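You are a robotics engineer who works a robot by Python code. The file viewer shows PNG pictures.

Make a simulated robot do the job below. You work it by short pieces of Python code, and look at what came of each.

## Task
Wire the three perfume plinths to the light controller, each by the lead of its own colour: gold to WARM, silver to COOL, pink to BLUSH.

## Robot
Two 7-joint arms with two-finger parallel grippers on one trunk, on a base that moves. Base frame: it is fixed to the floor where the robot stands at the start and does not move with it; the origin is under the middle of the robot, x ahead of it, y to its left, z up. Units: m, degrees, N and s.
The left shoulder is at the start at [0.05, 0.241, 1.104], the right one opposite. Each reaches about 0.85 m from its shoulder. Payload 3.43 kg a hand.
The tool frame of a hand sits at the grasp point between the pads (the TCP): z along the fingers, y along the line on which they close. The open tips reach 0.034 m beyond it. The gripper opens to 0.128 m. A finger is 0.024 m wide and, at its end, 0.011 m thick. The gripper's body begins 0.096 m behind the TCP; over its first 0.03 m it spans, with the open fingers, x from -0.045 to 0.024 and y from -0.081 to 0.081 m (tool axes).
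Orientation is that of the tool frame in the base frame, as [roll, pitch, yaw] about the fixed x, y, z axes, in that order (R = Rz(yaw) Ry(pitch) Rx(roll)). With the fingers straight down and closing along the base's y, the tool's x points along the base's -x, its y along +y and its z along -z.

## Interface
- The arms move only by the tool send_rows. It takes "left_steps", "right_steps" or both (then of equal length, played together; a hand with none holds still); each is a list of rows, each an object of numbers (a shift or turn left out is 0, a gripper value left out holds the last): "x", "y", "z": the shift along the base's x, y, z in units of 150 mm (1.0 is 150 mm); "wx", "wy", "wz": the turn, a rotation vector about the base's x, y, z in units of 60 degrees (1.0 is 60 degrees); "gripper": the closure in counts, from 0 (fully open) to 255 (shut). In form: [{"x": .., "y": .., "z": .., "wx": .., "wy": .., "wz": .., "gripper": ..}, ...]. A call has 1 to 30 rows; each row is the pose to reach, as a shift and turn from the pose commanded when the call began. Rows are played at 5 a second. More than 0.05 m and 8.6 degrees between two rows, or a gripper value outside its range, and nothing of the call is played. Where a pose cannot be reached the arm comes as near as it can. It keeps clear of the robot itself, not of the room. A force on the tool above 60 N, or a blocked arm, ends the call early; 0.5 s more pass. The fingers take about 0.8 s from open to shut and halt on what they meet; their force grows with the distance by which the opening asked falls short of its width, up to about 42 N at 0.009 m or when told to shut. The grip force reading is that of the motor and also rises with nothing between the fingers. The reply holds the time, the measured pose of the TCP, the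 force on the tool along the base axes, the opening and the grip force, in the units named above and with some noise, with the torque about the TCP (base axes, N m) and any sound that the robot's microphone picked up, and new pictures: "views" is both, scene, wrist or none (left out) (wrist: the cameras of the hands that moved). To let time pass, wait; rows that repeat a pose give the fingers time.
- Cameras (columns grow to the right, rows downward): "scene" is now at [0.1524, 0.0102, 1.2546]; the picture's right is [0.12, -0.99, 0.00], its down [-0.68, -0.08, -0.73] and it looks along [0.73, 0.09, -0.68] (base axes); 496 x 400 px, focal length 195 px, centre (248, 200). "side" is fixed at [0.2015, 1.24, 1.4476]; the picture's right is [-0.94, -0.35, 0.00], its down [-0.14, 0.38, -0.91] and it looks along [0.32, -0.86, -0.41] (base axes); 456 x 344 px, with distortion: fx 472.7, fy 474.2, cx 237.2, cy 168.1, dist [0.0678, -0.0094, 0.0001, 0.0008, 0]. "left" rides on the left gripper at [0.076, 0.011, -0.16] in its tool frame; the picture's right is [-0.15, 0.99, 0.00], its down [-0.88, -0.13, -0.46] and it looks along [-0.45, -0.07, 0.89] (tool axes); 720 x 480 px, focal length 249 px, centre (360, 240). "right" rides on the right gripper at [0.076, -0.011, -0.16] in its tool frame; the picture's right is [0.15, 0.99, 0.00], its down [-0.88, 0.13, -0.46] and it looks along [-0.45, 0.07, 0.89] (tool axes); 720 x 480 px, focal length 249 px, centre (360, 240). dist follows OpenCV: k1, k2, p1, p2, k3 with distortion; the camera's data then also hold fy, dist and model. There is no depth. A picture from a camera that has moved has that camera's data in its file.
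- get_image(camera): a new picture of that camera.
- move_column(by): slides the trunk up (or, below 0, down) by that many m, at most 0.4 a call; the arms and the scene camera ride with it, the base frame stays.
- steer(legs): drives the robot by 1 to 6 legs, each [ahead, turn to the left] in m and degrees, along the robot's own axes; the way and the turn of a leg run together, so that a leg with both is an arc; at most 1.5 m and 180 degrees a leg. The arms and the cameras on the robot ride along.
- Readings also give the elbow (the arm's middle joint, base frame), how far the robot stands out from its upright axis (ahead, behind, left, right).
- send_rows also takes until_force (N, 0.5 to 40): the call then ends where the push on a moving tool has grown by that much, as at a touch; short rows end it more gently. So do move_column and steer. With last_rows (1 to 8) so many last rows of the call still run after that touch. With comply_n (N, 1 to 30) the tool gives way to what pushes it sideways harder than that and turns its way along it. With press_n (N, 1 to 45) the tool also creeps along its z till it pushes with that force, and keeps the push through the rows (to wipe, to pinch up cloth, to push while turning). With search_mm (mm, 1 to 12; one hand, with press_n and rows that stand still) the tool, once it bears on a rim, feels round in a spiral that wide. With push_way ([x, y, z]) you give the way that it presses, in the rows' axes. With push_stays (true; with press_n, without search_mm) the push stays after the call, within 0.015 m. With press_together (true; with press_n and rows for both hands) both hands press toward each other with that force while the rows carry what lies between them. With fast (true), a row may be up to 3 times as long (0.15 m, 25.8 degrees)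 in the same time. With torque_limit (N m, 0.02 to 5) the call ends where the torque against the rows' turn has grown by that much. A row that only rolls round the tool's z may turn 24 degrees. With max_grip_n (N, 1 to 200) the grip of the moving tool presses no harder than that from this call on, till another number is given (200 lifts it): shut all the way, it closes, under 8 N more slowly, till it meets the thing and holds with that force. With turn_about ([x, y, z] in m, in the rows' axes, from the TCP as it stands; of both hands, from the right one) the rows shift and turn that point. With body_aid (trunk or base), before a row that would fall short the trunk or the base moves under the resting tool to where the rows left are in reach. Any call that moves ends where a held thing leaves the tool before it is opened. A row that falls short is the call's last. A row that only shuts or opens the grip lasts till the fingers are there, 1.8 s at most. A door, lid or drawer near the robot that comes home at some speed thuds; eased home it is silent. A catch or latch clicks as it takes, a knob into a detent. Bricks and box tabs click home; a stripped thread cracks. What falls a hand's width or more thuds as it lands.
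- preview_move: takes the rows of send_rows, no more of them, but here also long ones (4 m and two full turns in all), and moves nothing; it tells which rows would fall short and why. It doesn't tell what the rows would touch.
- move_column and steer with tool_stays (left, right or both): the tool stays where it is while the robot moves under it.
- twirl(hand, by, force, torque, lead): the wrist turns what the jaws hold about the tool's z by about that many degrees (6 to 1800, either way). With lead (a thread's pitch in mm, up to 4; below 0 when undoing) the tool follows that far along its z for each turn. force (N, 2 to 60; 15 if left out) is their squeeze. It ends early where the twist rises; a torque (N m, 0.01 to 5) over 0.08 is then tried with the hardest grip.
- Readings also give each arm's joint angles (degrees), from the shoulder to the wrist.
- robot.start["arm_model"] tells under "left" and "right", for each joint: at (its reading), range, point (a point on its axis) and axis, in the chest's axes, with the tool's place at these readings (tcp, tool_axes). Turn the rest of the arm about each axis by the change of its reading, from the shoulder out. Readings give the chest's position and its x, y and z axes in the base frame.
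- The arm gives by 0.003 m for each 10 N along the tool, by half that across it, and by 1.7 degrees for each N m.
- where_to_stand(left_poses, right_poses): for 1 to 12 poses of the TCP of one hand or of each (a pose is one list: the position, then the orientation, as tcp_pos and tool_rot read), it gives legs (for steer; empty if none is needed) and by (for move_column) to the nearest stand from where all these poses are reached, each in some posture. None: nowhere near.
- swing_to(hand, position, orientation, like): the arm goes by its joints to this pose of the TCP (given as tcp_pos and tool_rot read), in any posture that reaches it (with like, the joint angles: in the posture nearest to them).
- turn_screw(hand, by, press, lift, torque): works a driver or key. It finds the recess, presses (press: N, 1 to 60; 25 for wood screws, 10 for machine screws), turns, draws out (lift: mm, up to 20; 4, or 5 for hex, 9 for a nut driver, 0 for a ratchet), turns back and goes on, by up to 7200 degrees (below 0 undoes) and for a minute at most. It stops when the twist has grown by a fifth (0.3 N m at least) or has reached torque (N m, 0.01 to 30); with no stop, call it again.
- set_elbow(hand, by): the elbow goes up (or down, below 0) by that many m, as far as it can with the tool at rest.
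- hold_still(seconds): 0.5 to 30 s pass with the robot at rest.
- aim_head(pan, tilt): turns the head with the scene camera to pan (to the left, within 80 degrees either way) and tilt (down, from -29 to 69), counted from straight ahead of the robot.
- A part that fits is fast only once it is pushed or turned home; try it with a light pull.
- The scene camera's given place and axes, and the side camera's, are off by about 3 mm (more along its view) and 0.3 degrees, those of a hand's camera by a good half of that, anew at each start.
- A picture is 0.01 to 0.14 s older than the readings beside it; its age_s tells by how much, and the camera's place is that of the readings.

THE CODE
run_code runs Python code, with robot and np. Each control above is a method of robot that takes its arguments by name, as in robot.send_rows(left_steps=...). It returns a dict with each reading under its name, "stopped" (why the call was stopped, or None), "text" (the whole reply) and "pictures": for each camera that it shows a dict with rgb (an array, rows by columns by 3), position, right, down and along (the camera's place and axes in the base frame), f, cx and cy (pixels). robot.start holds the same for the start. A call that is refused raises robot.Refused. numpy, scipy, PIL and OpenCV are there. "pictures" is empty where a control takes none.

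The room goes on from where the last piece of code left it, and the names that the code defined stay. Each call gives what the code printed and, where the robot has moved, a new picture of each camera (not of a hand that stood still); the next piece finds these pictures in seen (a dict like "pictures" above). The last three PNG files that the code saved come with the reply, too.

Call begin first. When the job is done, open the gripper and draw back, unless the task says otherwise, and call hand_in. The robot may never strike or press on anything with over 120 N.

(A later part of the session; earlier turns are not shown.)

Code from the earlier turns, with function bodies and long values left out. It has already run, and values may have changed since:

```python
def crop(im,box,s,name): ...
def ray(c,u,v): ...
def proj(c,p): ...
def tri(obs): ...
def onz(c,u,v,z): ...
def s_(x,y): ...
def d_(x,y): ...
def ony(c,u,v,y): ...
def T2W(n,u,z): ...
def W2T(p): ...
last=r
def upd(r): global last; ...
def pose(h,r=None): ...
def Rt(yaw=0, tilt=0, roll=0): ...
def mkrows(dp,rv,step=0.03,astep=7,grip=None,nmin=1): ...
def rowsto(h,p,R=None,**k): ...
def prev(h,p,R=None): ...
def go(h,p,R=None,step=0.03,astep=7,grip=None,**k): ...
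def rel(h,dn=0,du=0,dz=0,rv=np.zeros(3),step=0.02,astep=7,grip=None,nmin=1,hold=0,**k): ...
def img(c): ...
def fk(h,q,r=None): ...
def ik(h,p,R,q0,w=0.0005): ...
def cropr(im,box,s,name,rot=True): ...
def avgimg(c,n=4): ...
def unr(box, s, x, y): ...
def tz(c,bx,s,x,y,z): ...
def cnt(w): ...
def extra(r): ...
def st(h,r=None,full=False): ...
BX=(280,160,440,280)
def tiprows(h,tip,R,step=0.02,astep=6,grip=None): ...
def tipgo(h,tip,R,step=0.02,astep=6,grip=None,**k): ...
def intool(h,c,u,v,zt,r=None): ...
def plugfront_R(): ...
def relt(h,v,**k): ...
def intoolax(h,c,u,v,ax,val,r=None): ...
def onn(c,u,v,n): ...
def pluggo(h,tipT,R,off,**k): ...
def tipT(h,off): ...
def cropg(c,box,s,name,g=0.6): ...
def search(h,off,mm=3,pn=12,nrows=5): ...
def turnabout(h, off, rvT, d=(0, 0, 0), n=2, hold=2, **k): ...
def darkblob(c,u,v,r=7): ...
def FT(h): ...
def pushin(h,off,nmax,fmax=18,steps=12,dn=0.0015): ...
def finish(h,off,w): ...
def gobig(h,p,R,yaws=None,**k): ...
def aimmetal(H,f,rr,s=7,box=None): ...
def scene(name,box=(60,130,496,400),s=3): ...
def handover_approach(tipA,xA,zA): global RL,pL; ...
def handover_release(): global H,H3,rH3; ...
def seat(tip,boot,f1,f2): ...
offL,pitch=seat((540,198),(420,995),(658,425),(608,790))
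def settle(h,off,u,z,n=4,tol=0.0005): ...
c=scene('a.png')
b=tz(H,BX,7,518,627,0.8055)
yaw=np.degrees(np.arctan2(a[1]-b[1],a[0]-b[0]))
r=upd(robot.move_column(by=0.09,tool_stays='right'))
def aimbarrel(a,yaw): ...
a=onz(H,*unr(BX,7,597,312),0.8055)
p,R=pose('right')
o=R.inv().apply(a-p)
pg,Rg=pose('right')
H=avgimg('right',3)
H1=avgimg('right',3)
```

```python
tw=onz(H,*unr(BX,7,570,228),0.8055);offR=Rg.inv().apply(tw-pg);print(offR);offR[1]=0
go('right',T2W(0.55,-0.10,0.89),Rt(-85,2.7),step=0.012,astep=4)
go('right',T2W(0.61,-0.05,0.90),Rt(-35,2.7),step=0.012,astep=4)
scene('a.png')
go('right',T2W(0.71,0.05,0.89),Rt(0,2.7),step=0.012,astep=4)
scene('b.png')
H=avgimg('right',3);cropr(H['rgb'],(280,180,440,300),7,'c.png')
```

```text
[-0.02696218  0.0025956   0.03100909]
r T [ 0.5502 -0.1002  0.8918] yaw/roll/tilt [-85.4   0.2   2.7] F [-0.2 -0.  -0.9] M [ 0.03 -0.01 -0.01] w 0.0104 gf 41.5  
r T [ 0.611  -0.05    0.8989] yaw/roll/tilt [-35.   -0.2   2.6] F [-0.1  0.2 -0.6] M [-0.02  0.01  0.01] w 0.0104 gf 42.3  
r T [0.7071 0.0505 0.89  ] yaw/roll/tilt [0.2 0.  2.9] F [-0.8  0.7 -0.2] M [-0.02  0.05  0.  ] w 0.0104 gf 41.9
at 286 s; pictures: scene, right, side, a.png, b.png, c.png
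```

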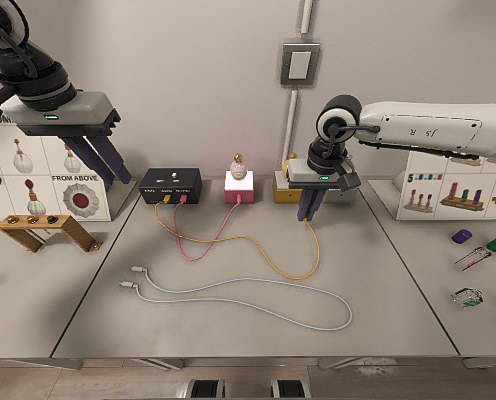

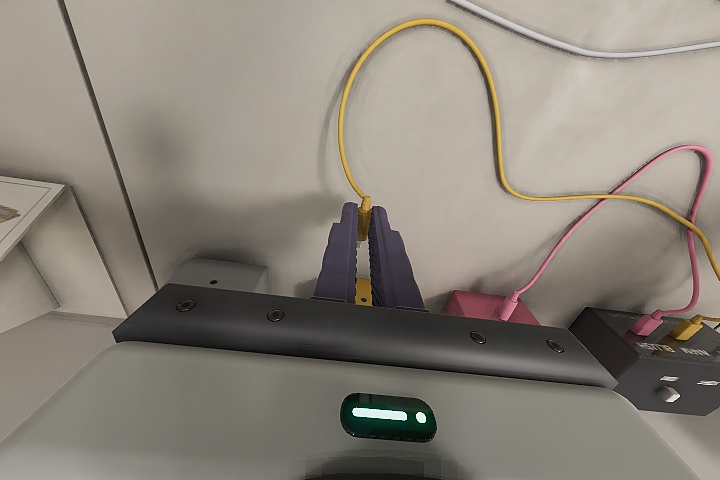

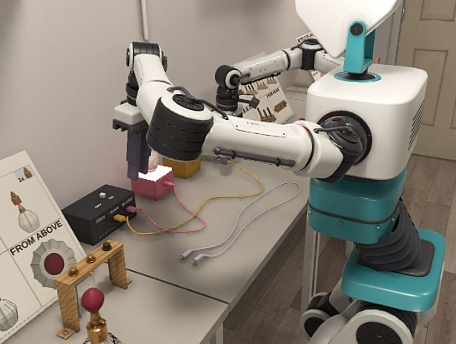

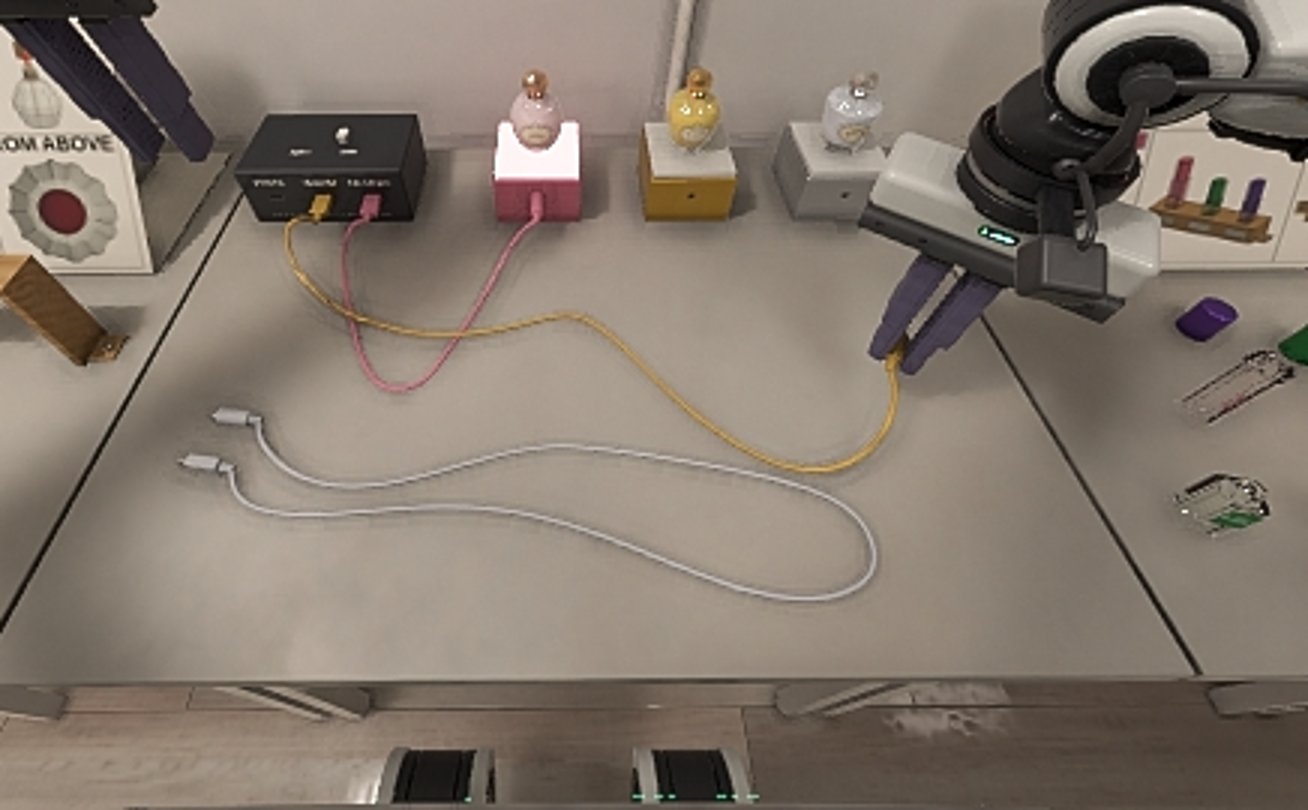

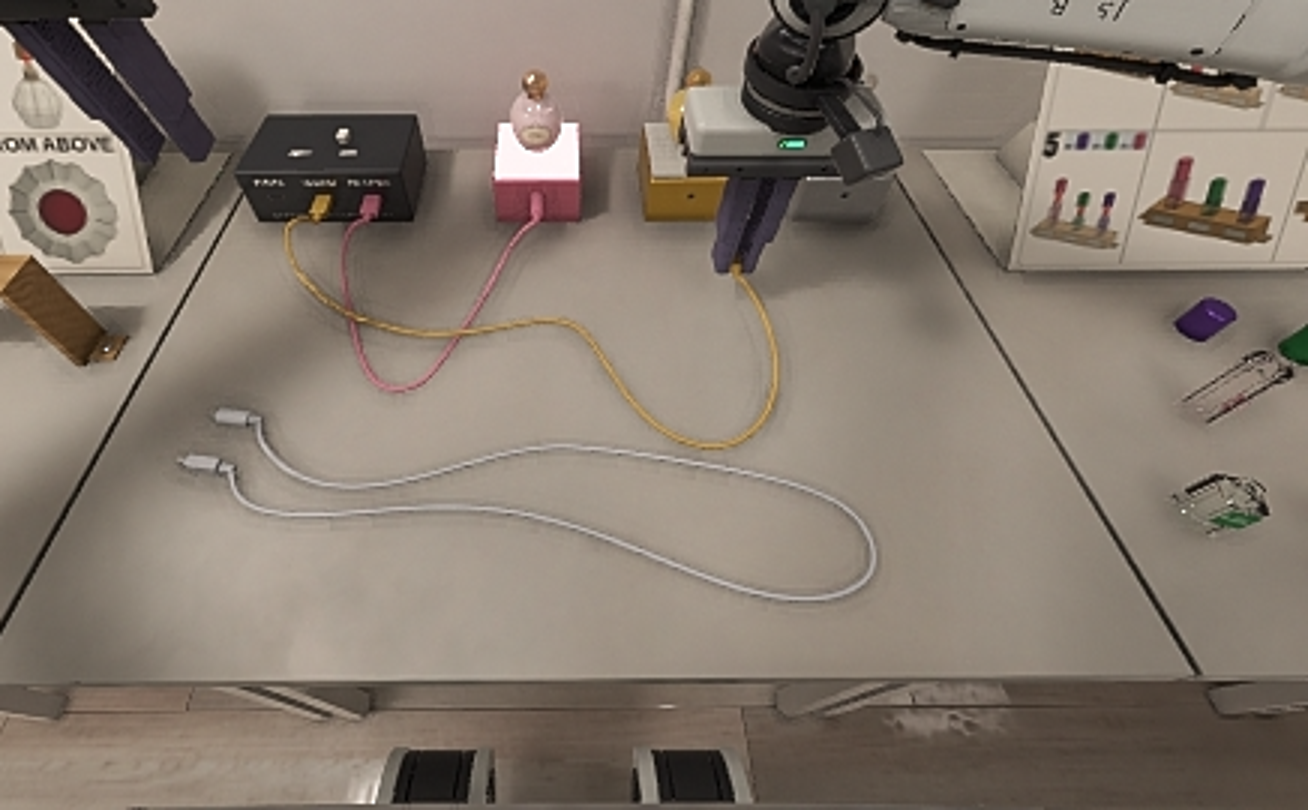

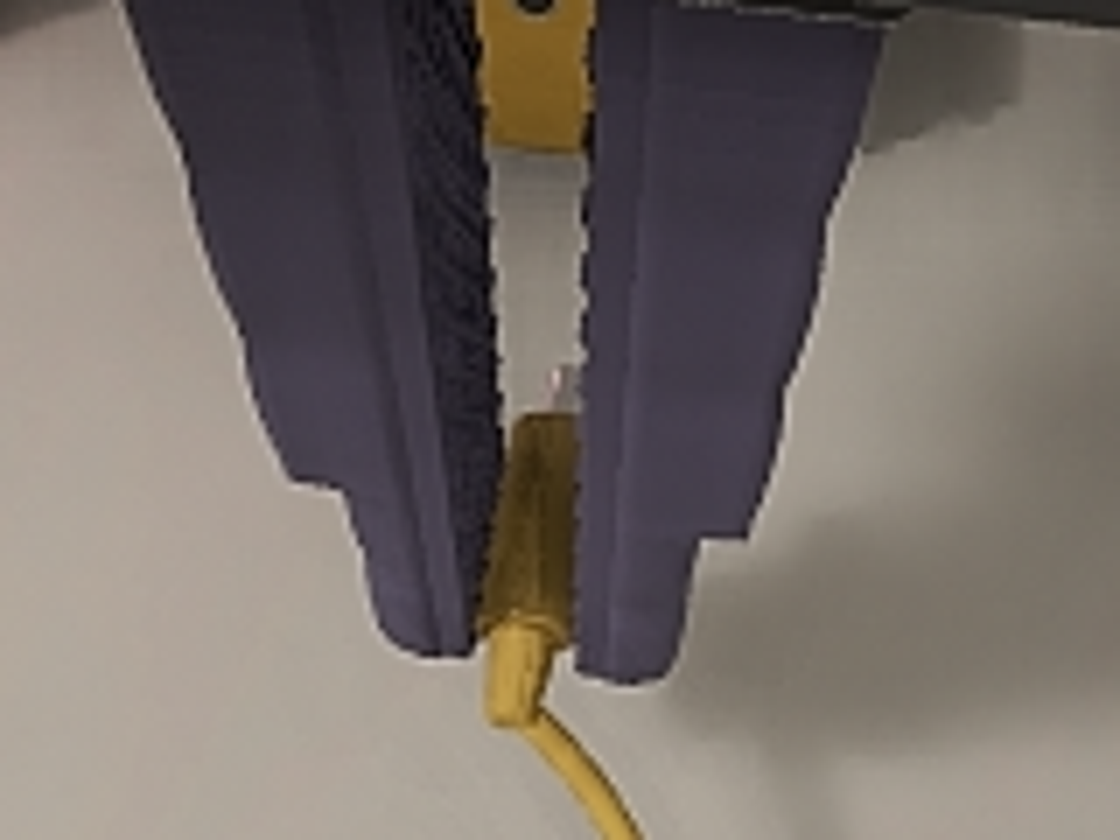

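```python
print(onn(H,*darkblob(H,364,300,4),0.818),onn(H,*darkblob(H,213,282,7),0.818))
offR=np.array([-0.0287,0,0.0308]);RB=Rt(0,2.7)
pluggo('right',(0.795,0.0655,0.8397),RB,offR,step=0.012);print(tipT('right',offR))
pluggo('right',(0.811,0.0655,0.8397),RB,offR,step=0.004,until_force=2);print(tipT('right',offR))
H=avgimg('right',4);cropg(H,(330,220,390,270),18,'a.png',0.8)
```

```text
[0.818  0.0696 0.8402] [ 0.818  -0.0904  0.8434]
r T [0.7654 0.0656 0.8695] yaw/roll/tilt [0.2 0.1 2.7] F [-0.2 -0.2  0.1] M [0.02 0.01 0.01] w 0.0104 gf 41.8  
[0.7955 0.0658 0.8401]
r T [0.782  0.0655 0.8689] yaw/roll/tilt [-0.3 -0.1  2.7] F [-0.   0.4  0.4] M [ 0.01  0.   -0.03] w 0.0104 gf 42.2  
[0.8121 0.0653 0.8395]
at 289 s; pictures: scene, right, side, a.png
```

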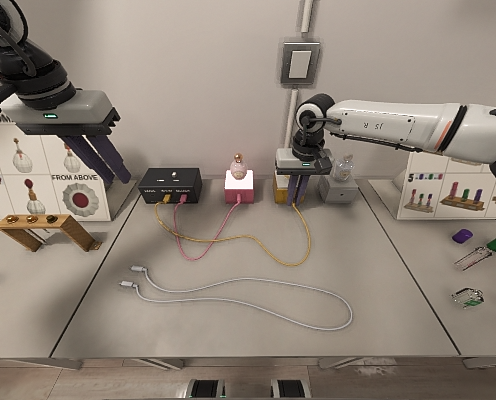

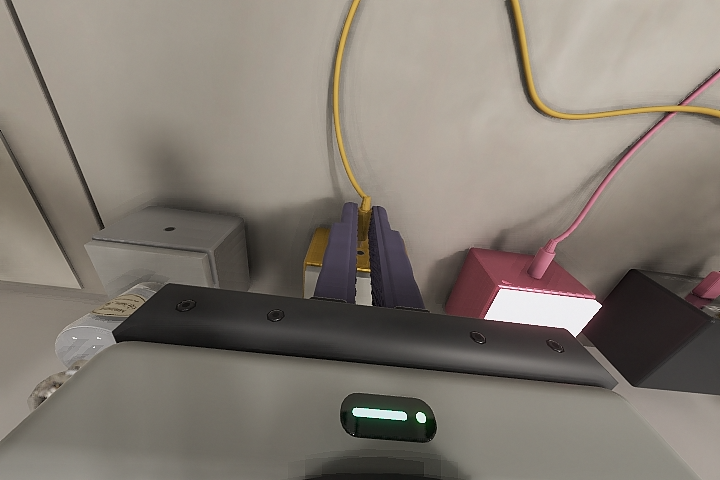

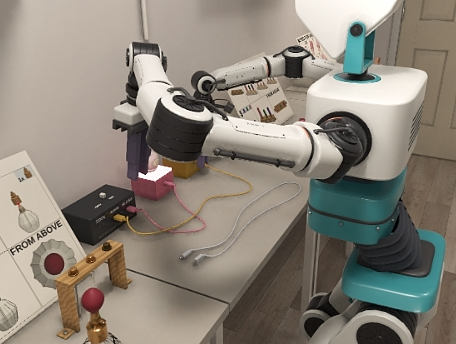

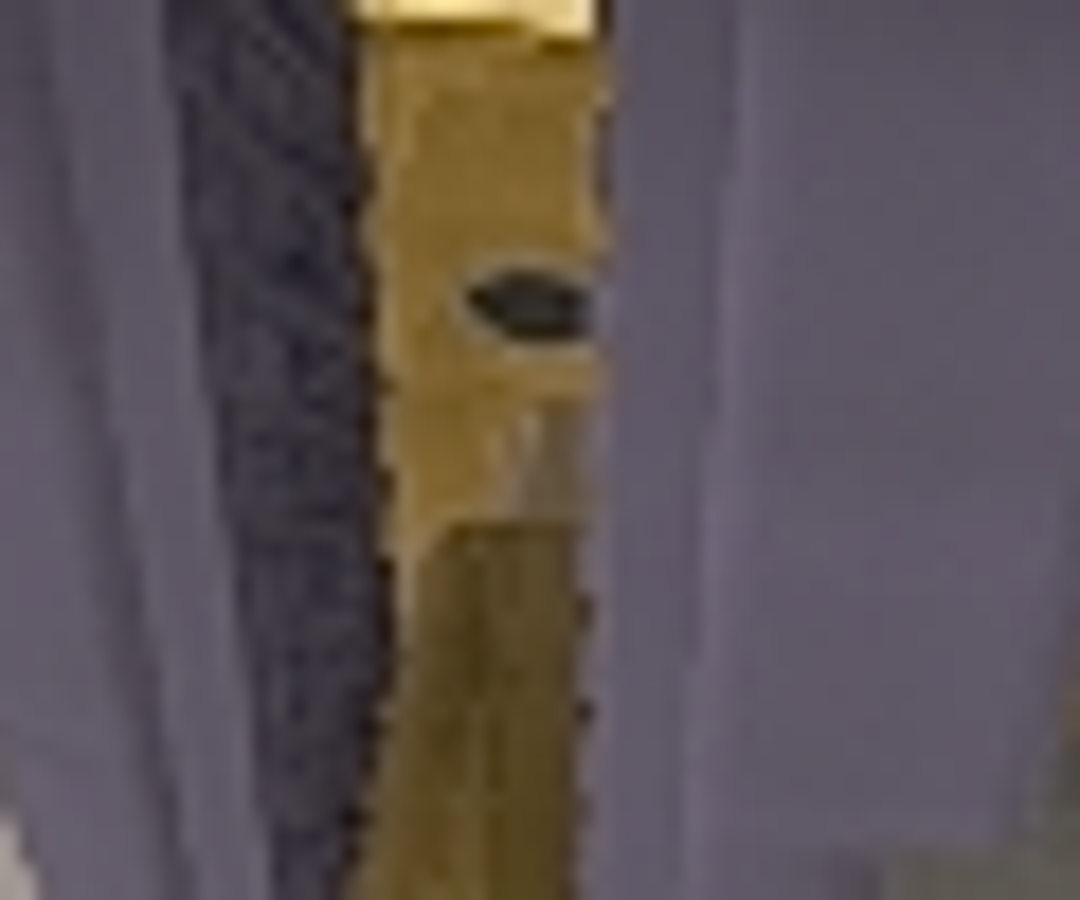

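```python
rel('right',du=0.0018,hold=2);print(tipT('right',offR))
H=avgimg('right',4);cropg(H,(330,220,390,270),18,'a.png',0.8)
r=rel('right',dn=0.013,step=0.001,until_force=3);print(tipT('right',offR))
r=upd(robot.hold_still(seconds=0.6));st('right');print(tipT('right',offR))
H=avgimg('right',4);cropg(H,(330,220,390,270),18,'b.png',0.8)
```

```text
r T [0.7817 0.0663 0.8678] yaw/roll/tilt [-0.3 -0.1  2.8] F [ 0.6  0.7 -0.1] M [ 0.02 -0.04 -0.03] w 0.0104 gf 42.3  
[0.8119 0.0661 0.8384]
r T [0.7887 0.0679 0.8675] yaw/roll/tilt [-0.3 -0.1  2.8] F [-0.3  0.5  0. ] M [-0.    0.02  0.  ] w 0.0104 gf 41.7 STOP stopped in row 10 (right hand): the force on the tool changed by as much as was asked; the commanded pose now  
[0.8189 0.0677 0.8381]
r T [0.7887 0.0677 0.8675] yaw/roll/tilt [-0.2  0.   2.8] F [1.2 2.  0.4] M [0.04 0.   0.05] w 0.0104 gf 42.2  
[0.8189 0.0676 0.8381]
at 293 s; pictures: scene, right, side, a.png, b.png
```

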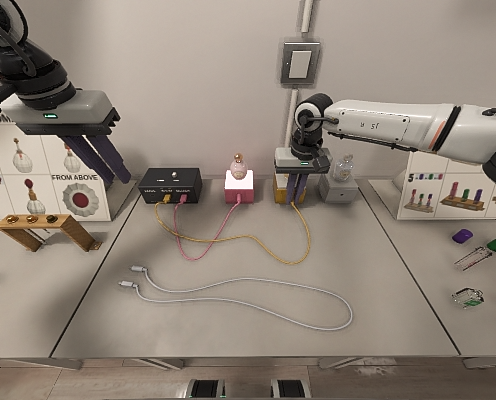

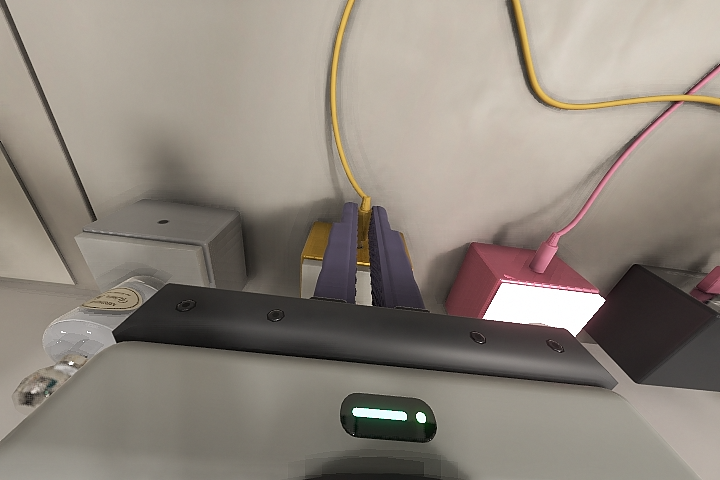

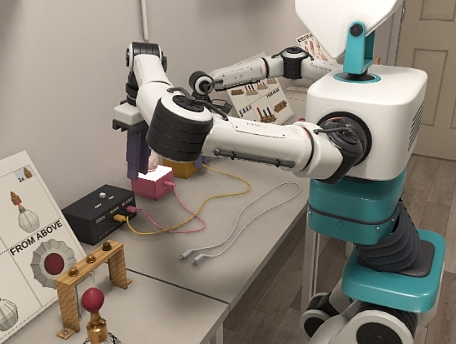

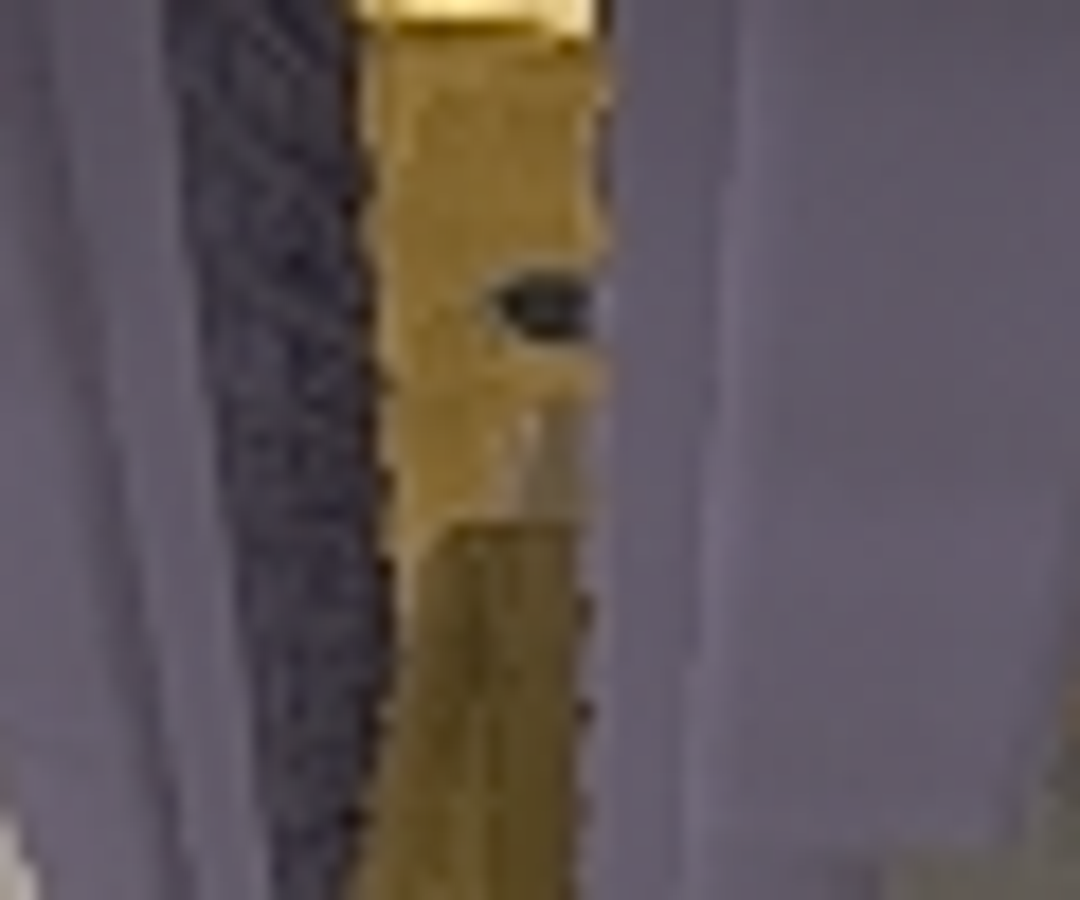

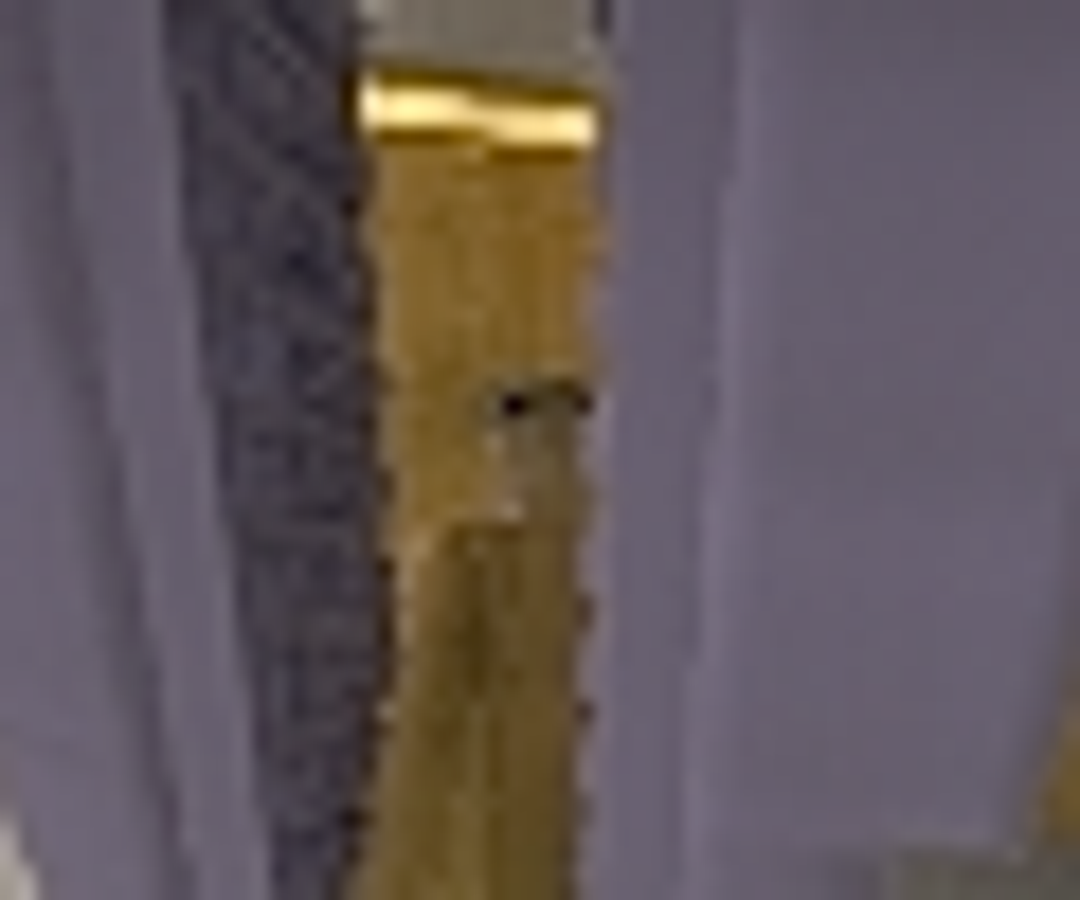

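```python
sn=pushin('right',offR,0.8305,fmax=16);print(sn)
H=avgimg('right',4);cropg(H,(330,220,390,270),18,'a.png',0.8)
```

```text
r T [0.79   0.0675 0.8684] yaw/roll/tilt [0.  0.1 2.3] F [-3.   2.6 -0.7] M [0.07 0.13 0.07] w 0.0104 gf 42.1  
    [0.8199 0.0676 0.8388]
r T [0.7908 0.0669 0.8677] yaw/roll/tilt [-0.1  0.   2.2] F [-3.2  1.3 -1.3] M [0.04 0.13 0.01] w 0.0104 gf 42.0  
    [0.8207 0.0668 0.838 ]
r T [0.7912 0.0676 0.8678] yaw/roll/tilt [-0.2 -0.1  1.9] F [-5.2 -0.4 -0.6] M [ 0.01  0.19 -0.02] w 0.0104 gf 42.5  
    [0.8209 0.0675 0.838 ]
r T [0.7915 0.0672 0.8694] yaw/roll/tilt [-0.3 -0.1  1.9] F [-6.1 -0.9  0.8] M [ 0.    0.15 -0.01] w 0.0104 gf 42.2  
    [0.8212 0.067  0.8396]
r T [0.792  0.0673 0.8692] yaw/roll/tilt [-0.2 -0.2  2.3] F [-7.9 -1.3  1.1] M [-0.05  0.21 -0.04] w 0.0104 gf 42.1  
    [0.8219 0.0671 0.8396]
r T [0.7926 0.0675 0.8666] yaw/roll/tilt [-0.2 -0.2  2.1] F [-10.2   0.5   1.8] M [0.   0.24 0.04] w 0.0104 gf 41.2  
    [0.8225 0.0673 0.8369]
r T [0.7944 0.0672 0.8676] yaw/roll/tilt [-0.2 -0.4  1.8] F [-11.3   0.3   0.5] M [-0.    0.32 -0.04] w 0.0104 gf 41.9  
    [0.824  0.0669 0.8377]
r T [0.796  0.0681 0.8681] yaw/roll/tilt [-0.2 -0.5  2.1] F [-9.1 -0.6 -1.1] M [-0.05  0.29 -0.05] w 0.0104 gf 41.8  
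  >> heard: snap
    [0.8258 0.0677 0.8384]
True
at 300 s; pictures: scene, right, side, a.png
```

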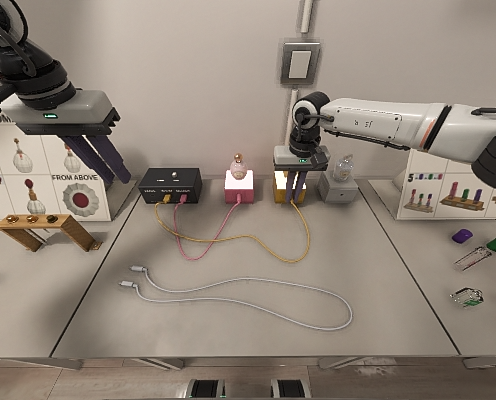

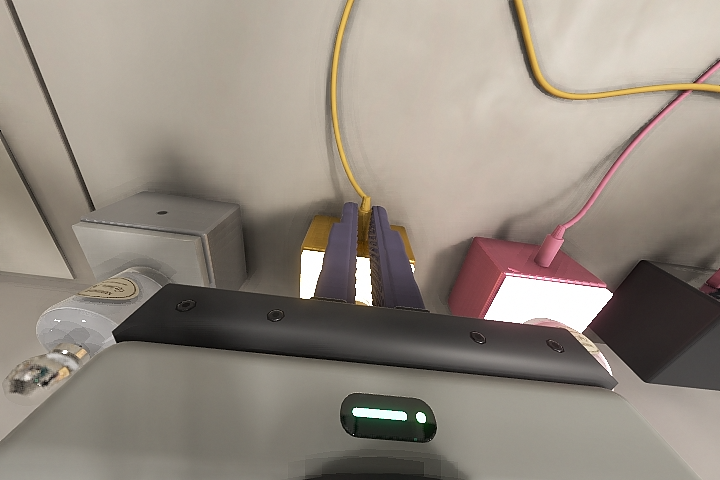

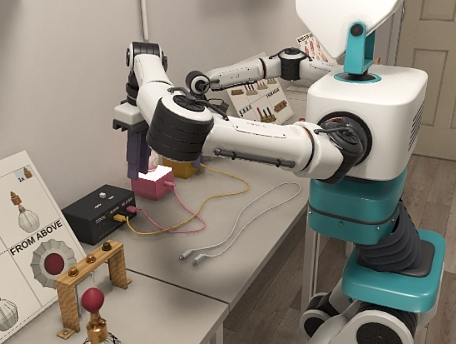

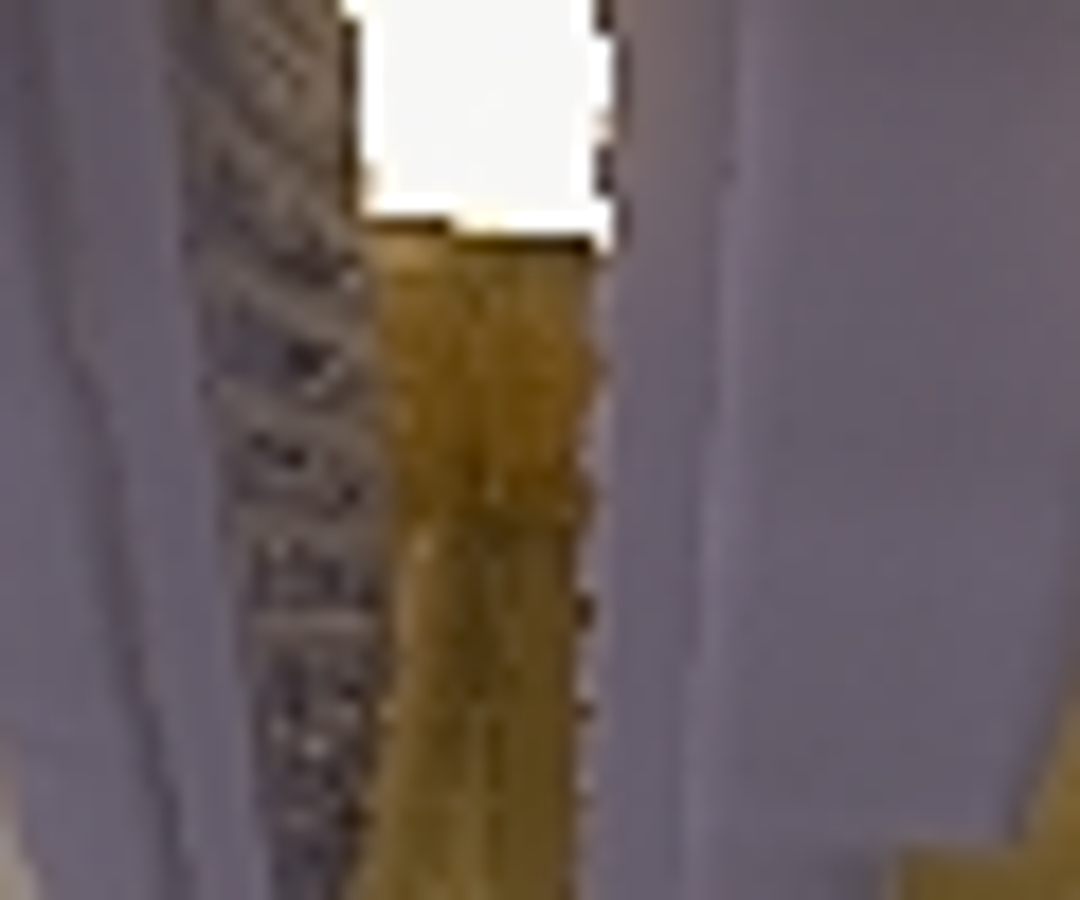

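```python
finish('right',offR,0.024)
go('right',T2W(0.68,0.06,0.97),Rt(0,5))
c=scene('a.png')
print(W2T(onz(c,128,284,0.808)),W2T(onz(c,139,269,0.806)))
q0=np.array(last['right_joint angles'])
for n_,u_ in((0.56,0.495),(0.60,0.465)):
    for yaw in(83,):
        print(ik('right',T2W(n_,u_,0.835),Rt(yaw,0),q0),prev('right',T2W(n_,u_,0.835),Rt(yaw,0)))
```

```text
r T [0.7972 0.0677 0.8691] yaw/roll/tilt [-0.1 -0.4  2.2] F [-9.6  1.2 -1. ] M [0.   0.24 0.01] w 0.0104 gf 42.0  
    [0.827  0.0674 0.8394]
r T [0.797  0.0678 0.869 ] yaw/roll/tilt [-0.2 -0.2  2.3] F [-4.5  0.9 -1.1] M [0.   0.24 0.02] w 0.0104 gf 42.2  
    [0.827  0.0676 0.8394]
r T [0.7969 0.0678 0.8689] yaw/roll/tilt [-0.4 -0.3  2.5] F [-4.5 -0.7  1.1] M [-0.04  0.16  0.01] w 0.0104 gf 41.8  
    [0.827  0.0674 0.8394]
r T [0.7968 0.0678 0.8688] yaw/roll/tilt [-0.3 -0.2  2.8] F [-2.6 -0.8 -0.4] M [-0.05  0.06  0.01] w 0.0104 gf 42.3  
    [0.827  0.0675 0.8394]
r T [0.7968 0.0678 0.8688] yaw/roll/tilt [-0.3 -0.1  2.9] F [-0.  -1.8 -1.9] M [-0.03  0.1  -0.02] w 0.0104 gf 42.1  
    [0.8271 0.0675 0.8395]
r T [0.7966 0.0677 0.8687] yaw/roll/tilt [-0.3 -0.2  3. ] F [ 2.4 -0.9 -0.8] M [-0.05 -0.06 -0.01] w 0.0104 gf 42.5  
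    [0.8269 0.0675 0.8394]
r T [0.7968 0.0676 0.8687] yaw/roll/tilt [-0.1 -0.2  2.8] F [ 0.6 -0.1  0.7] M [ 0.01 -0.03 -0.08] w 0.0104 gf 41.7  
    [0.8269 0.0675 0.8393]
r T [0.7967 0.0677 0.8687] yaw/roll/tilt [-0.1 -0.2  2.8] F [ 0.7 -0.2  0.3] M [-0.01  0.04  0.01] w 0.0245 gf 0.0  
r T [0.7935 0.0676 0.8681] yaw/roll/tilt [-0.1 -0.2  2.8] F [-0.1  0.3 -0.4] M [-0.05 -0.02  0.01] w 0.0245 gf 0.0  
r T [0.7951 0.0667 0.8932] yaw/roll/tilt [-0.2 -0.1  2.8] F [ 0.6  0.5 -0.1] M [ 0.   -0.02  0.02] w 0.0245 gf 0.0  
r T [0.775  0.0667 0.9322] yaw/roll/tilt [-0.3 -0.1  2.9] F [ 0.3 -0.4  0. ] M [0.04 0.   0.  ] w 0.0245 gf 0.1  
r T [0.6805 0.0607 0.9719] yaw/roll/tilt [-0.3 -0.   5. ] F [0.5 0.4 0.2] M [-0.02  0.03 -0.03] w 0.0245 gf 0.1  
[0.5572 0.4765 0.808 ] [0.5939 0.4664 0.806 ]
(array([  81.,  -23.,  -90.,   69., -100.,   77., -171.]), np.float64(6.08), array([0.55, 0.1 , 1.07])) right hand would fall short: row 9, 10, 11, 12 (row 9: the arm would meet the robot's body; short by 0.014 m and 2.0 degrees; no clear posture reaches the last pose from here; with body_aid the robot looks for a place from which the rows are in reach)
(array([  84.,  -23.,  -92.,   65.,  -98.,   79., -172.]), np.float64(4.5), array([0.55, 0.1 , 1.08])) right hand would fall short: row 9, 10, 11 (row 9: the arm would meet the robot's body; short by 0.023 m and 4.0 degrees; no clear posture reaches the last pose from here; it does with the tool turned by [29.0, -7.0, 0.0] degrees about the base axes; with body_aid the robot looks for a place from which the rows are in reach)
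at 312 s; pictures: scene, right, side, a.png
```

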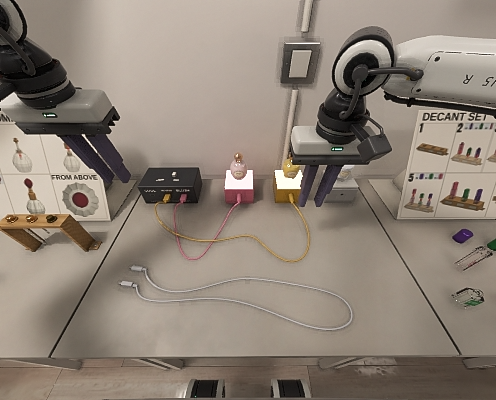

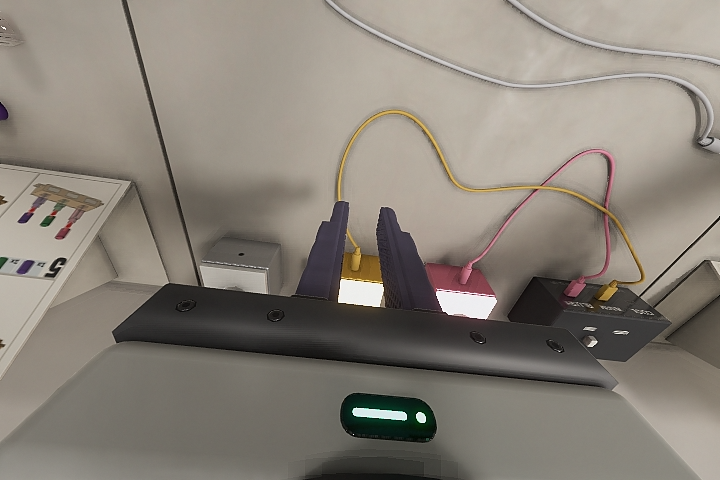

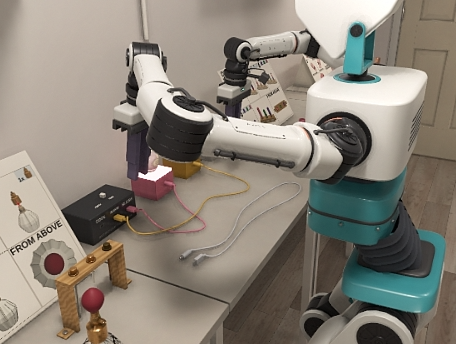

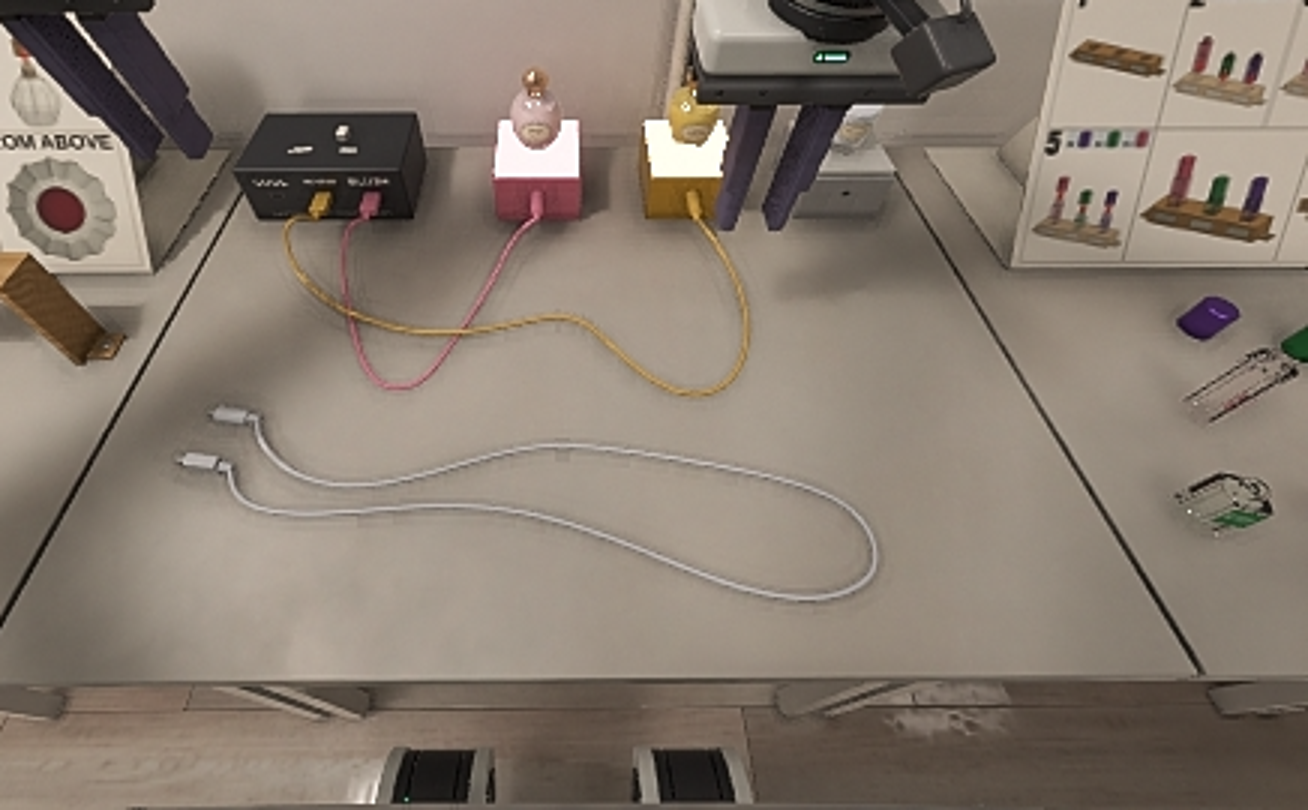

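```python
for n_,u_,y_ in((0.58,0.38,20),(0.57,0.34,20),(0.60,0.22,20)):
    print(prev('right',T2W(n_,u_,0.835),Rt(y_,0)))
go('right',T2W(0.64,-0.08,1.0),Rt(0,5))
go('left',T2W(0.60,0.46,0.95),Rt(85,0),grip=cnt(0.028))
go('left',T2W(0.595,0.463,0.865),Rt(85,0))
st('left',full=True)
H=avgimg('left',3);cropr(H['rgb'],BX,7,'a.png')
```

```text
right hand would fall short: row 10 (row 10: the arm would meet the robot's body; short by 0.012 m and 1.0 degrees; no clear posture reaches the last pose from here; it does with the tool turned by [8.0, 13.0, 0.0] degrees about the base axes; with body_aid the robot looks for a place from which the rows are in reach)
every row is in reach
every row is in reach
r T [ 0.6408 -0.0805  1.0001] yaw/roll/tilt [ 0.3 -0.1  5. ] F [-0.   0.2  0.5] M [-0.03 -0.    0.02] w 0.0245 gf 0.0  
l T [0.5995 0.4601 0.9508] yaw/roll/tilt [85.2 -0.1 -0.2] F [-0.1  0.1  0.7] M [ 0.03  0.02 -0.01] w 0.0278 gf 0.1  
l T [0.5947 0.4621 0.865 ] yaw/roll/tilt [84.9  0.1 -0. ] F [ 0.3 -0.2  0.2] M [-0.02 -0.01  0.01] w 0.0278 gf 0.0  
l T [0.5947 0.4621 0.865 ] yaw/roll/tilt [84.9  0.1 -0. ] F [ 0.3 -0.2  0.2] M [-0.02 -0.01  0.01] w 0.0278 gf 0.0  q [ 112.   61. -118.  124.  -86.   77.  -35.] elb [0.43 0.71 1.16]
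at 317 s; pictures: scene, right, left, side, a.png
```

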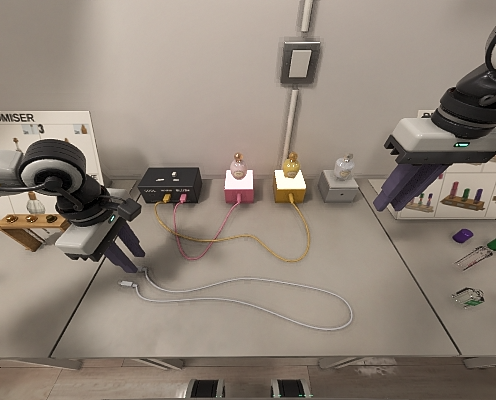

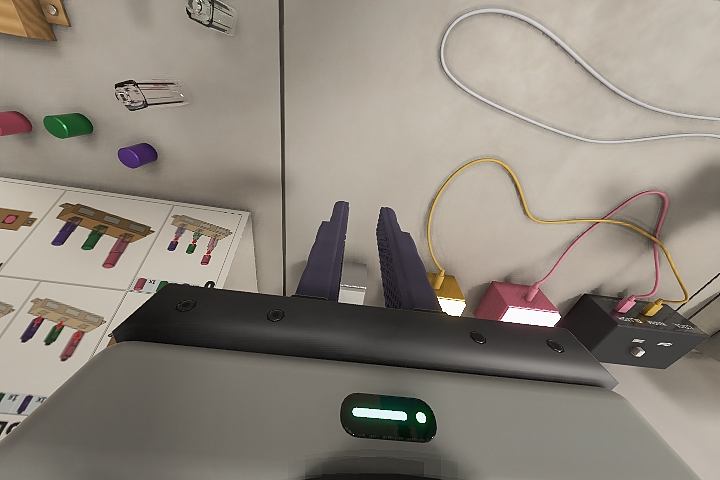

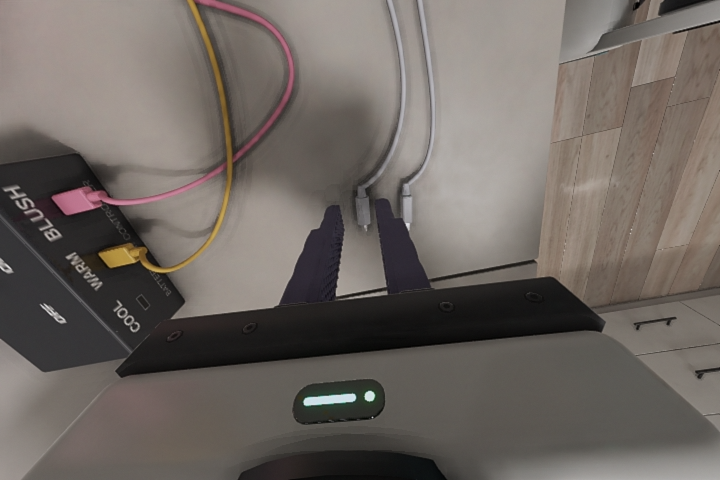

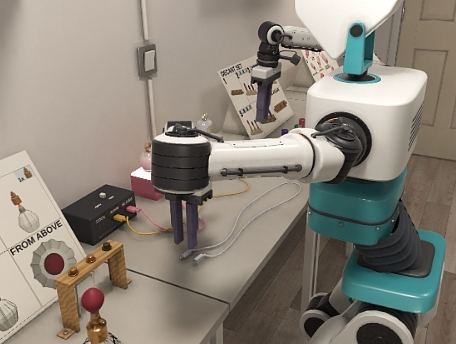

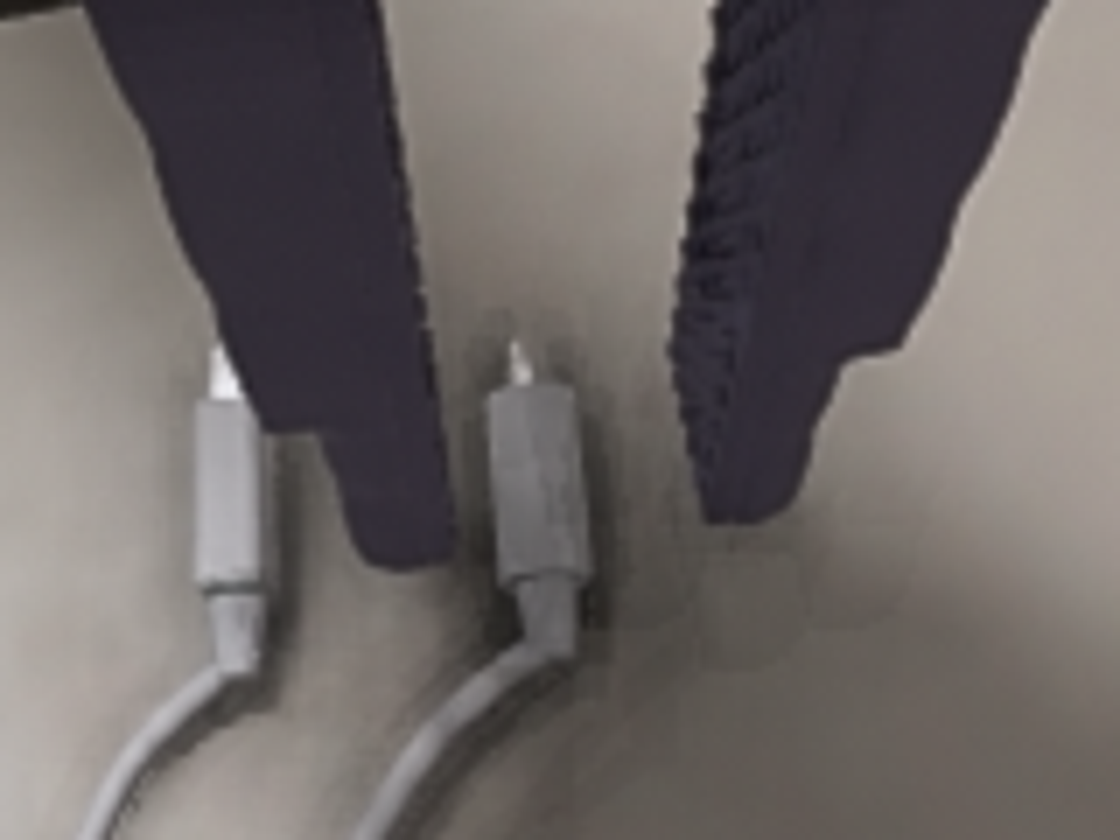

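```python
a=tz(H,BX,7,531,398,0.8055);b=tz(H,BX,7,545,583,0.8055);yaw=np.degrees(np.arctan2(a[1]-b[1],a[0]-b[0]));c=(a+b)/2;print(a,b,yaw)
go('left',T2W(c[0],c[1],0.85),Rt(yaw,0),step=0.01)
go('left',T2W(c[0],c[1],0.8355),Rt(yaw,0),step=0.005,until_force=3)
rel('left',grip=255,hold=4,max_grip_n=30)
rel('left',dz=0.015)
go('left',T2W(0.585,0.36,0.86),Rt(60,0),step=0.012,astep=4)
scene('a.png')
go('left',T2W(0.60,0.22,0.86),Rt(30,0),step=0.012,astep=4)
scene('b.png')
```

```text
[0.5949 0.4813 0.8055] [0.5908 0.4558 0.8055] 80.86591227603768
l T [0.5943 0.4695 0.8492] yaw/roll/tilt [80.7  0.1 -0.1] F [ 0.4 -0.3 -0.2] M [-0.03 -0.    0.01] w 0.0278 gf 0.1  
l T [0.5903 0.469  0.8369] yaw/roll/tilt [80.9  0.1 -0. ] F [ 0.4  0.4 -0.8] M [0.02 0.01 0.01] w 0.0278 gf 0.0  
l T [0.5919 0.469  0.8366] yaw/roll/tilt [80.9  0.1 -0. ] F [-0.1  0.2 -0.3] M [-0.04 -0.01  0.01] w 0.0106 gf 28.5  
l T [0.5906 0.4688 0.8505] yaw/roll/tilt [80.9  0.1  0.4] F [ 0.5 -0.1 -0.9] M [ 0.02 -0.02  0.05] w 0.0106 gf 28.6  
l T [0.5861 0.3574 0.8606] yaw/roll/tilt [59.9 -0.2 -0.3] F [ 0.3 -0.1 -0.3] M [ 0.04  0.02 -0.02] w 0.0106 gf 28.4  
l T [0.6001 0.2225 0.8596] yaw/roll/tilt [30.4 -0.1  0.3] F [-0.3  0.6 -0.8] M [-0.03  0.03 -0.01] w 0.0106 gf 28.4
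at 327 s; pictures: scene, left, side, a.png, b.png
```

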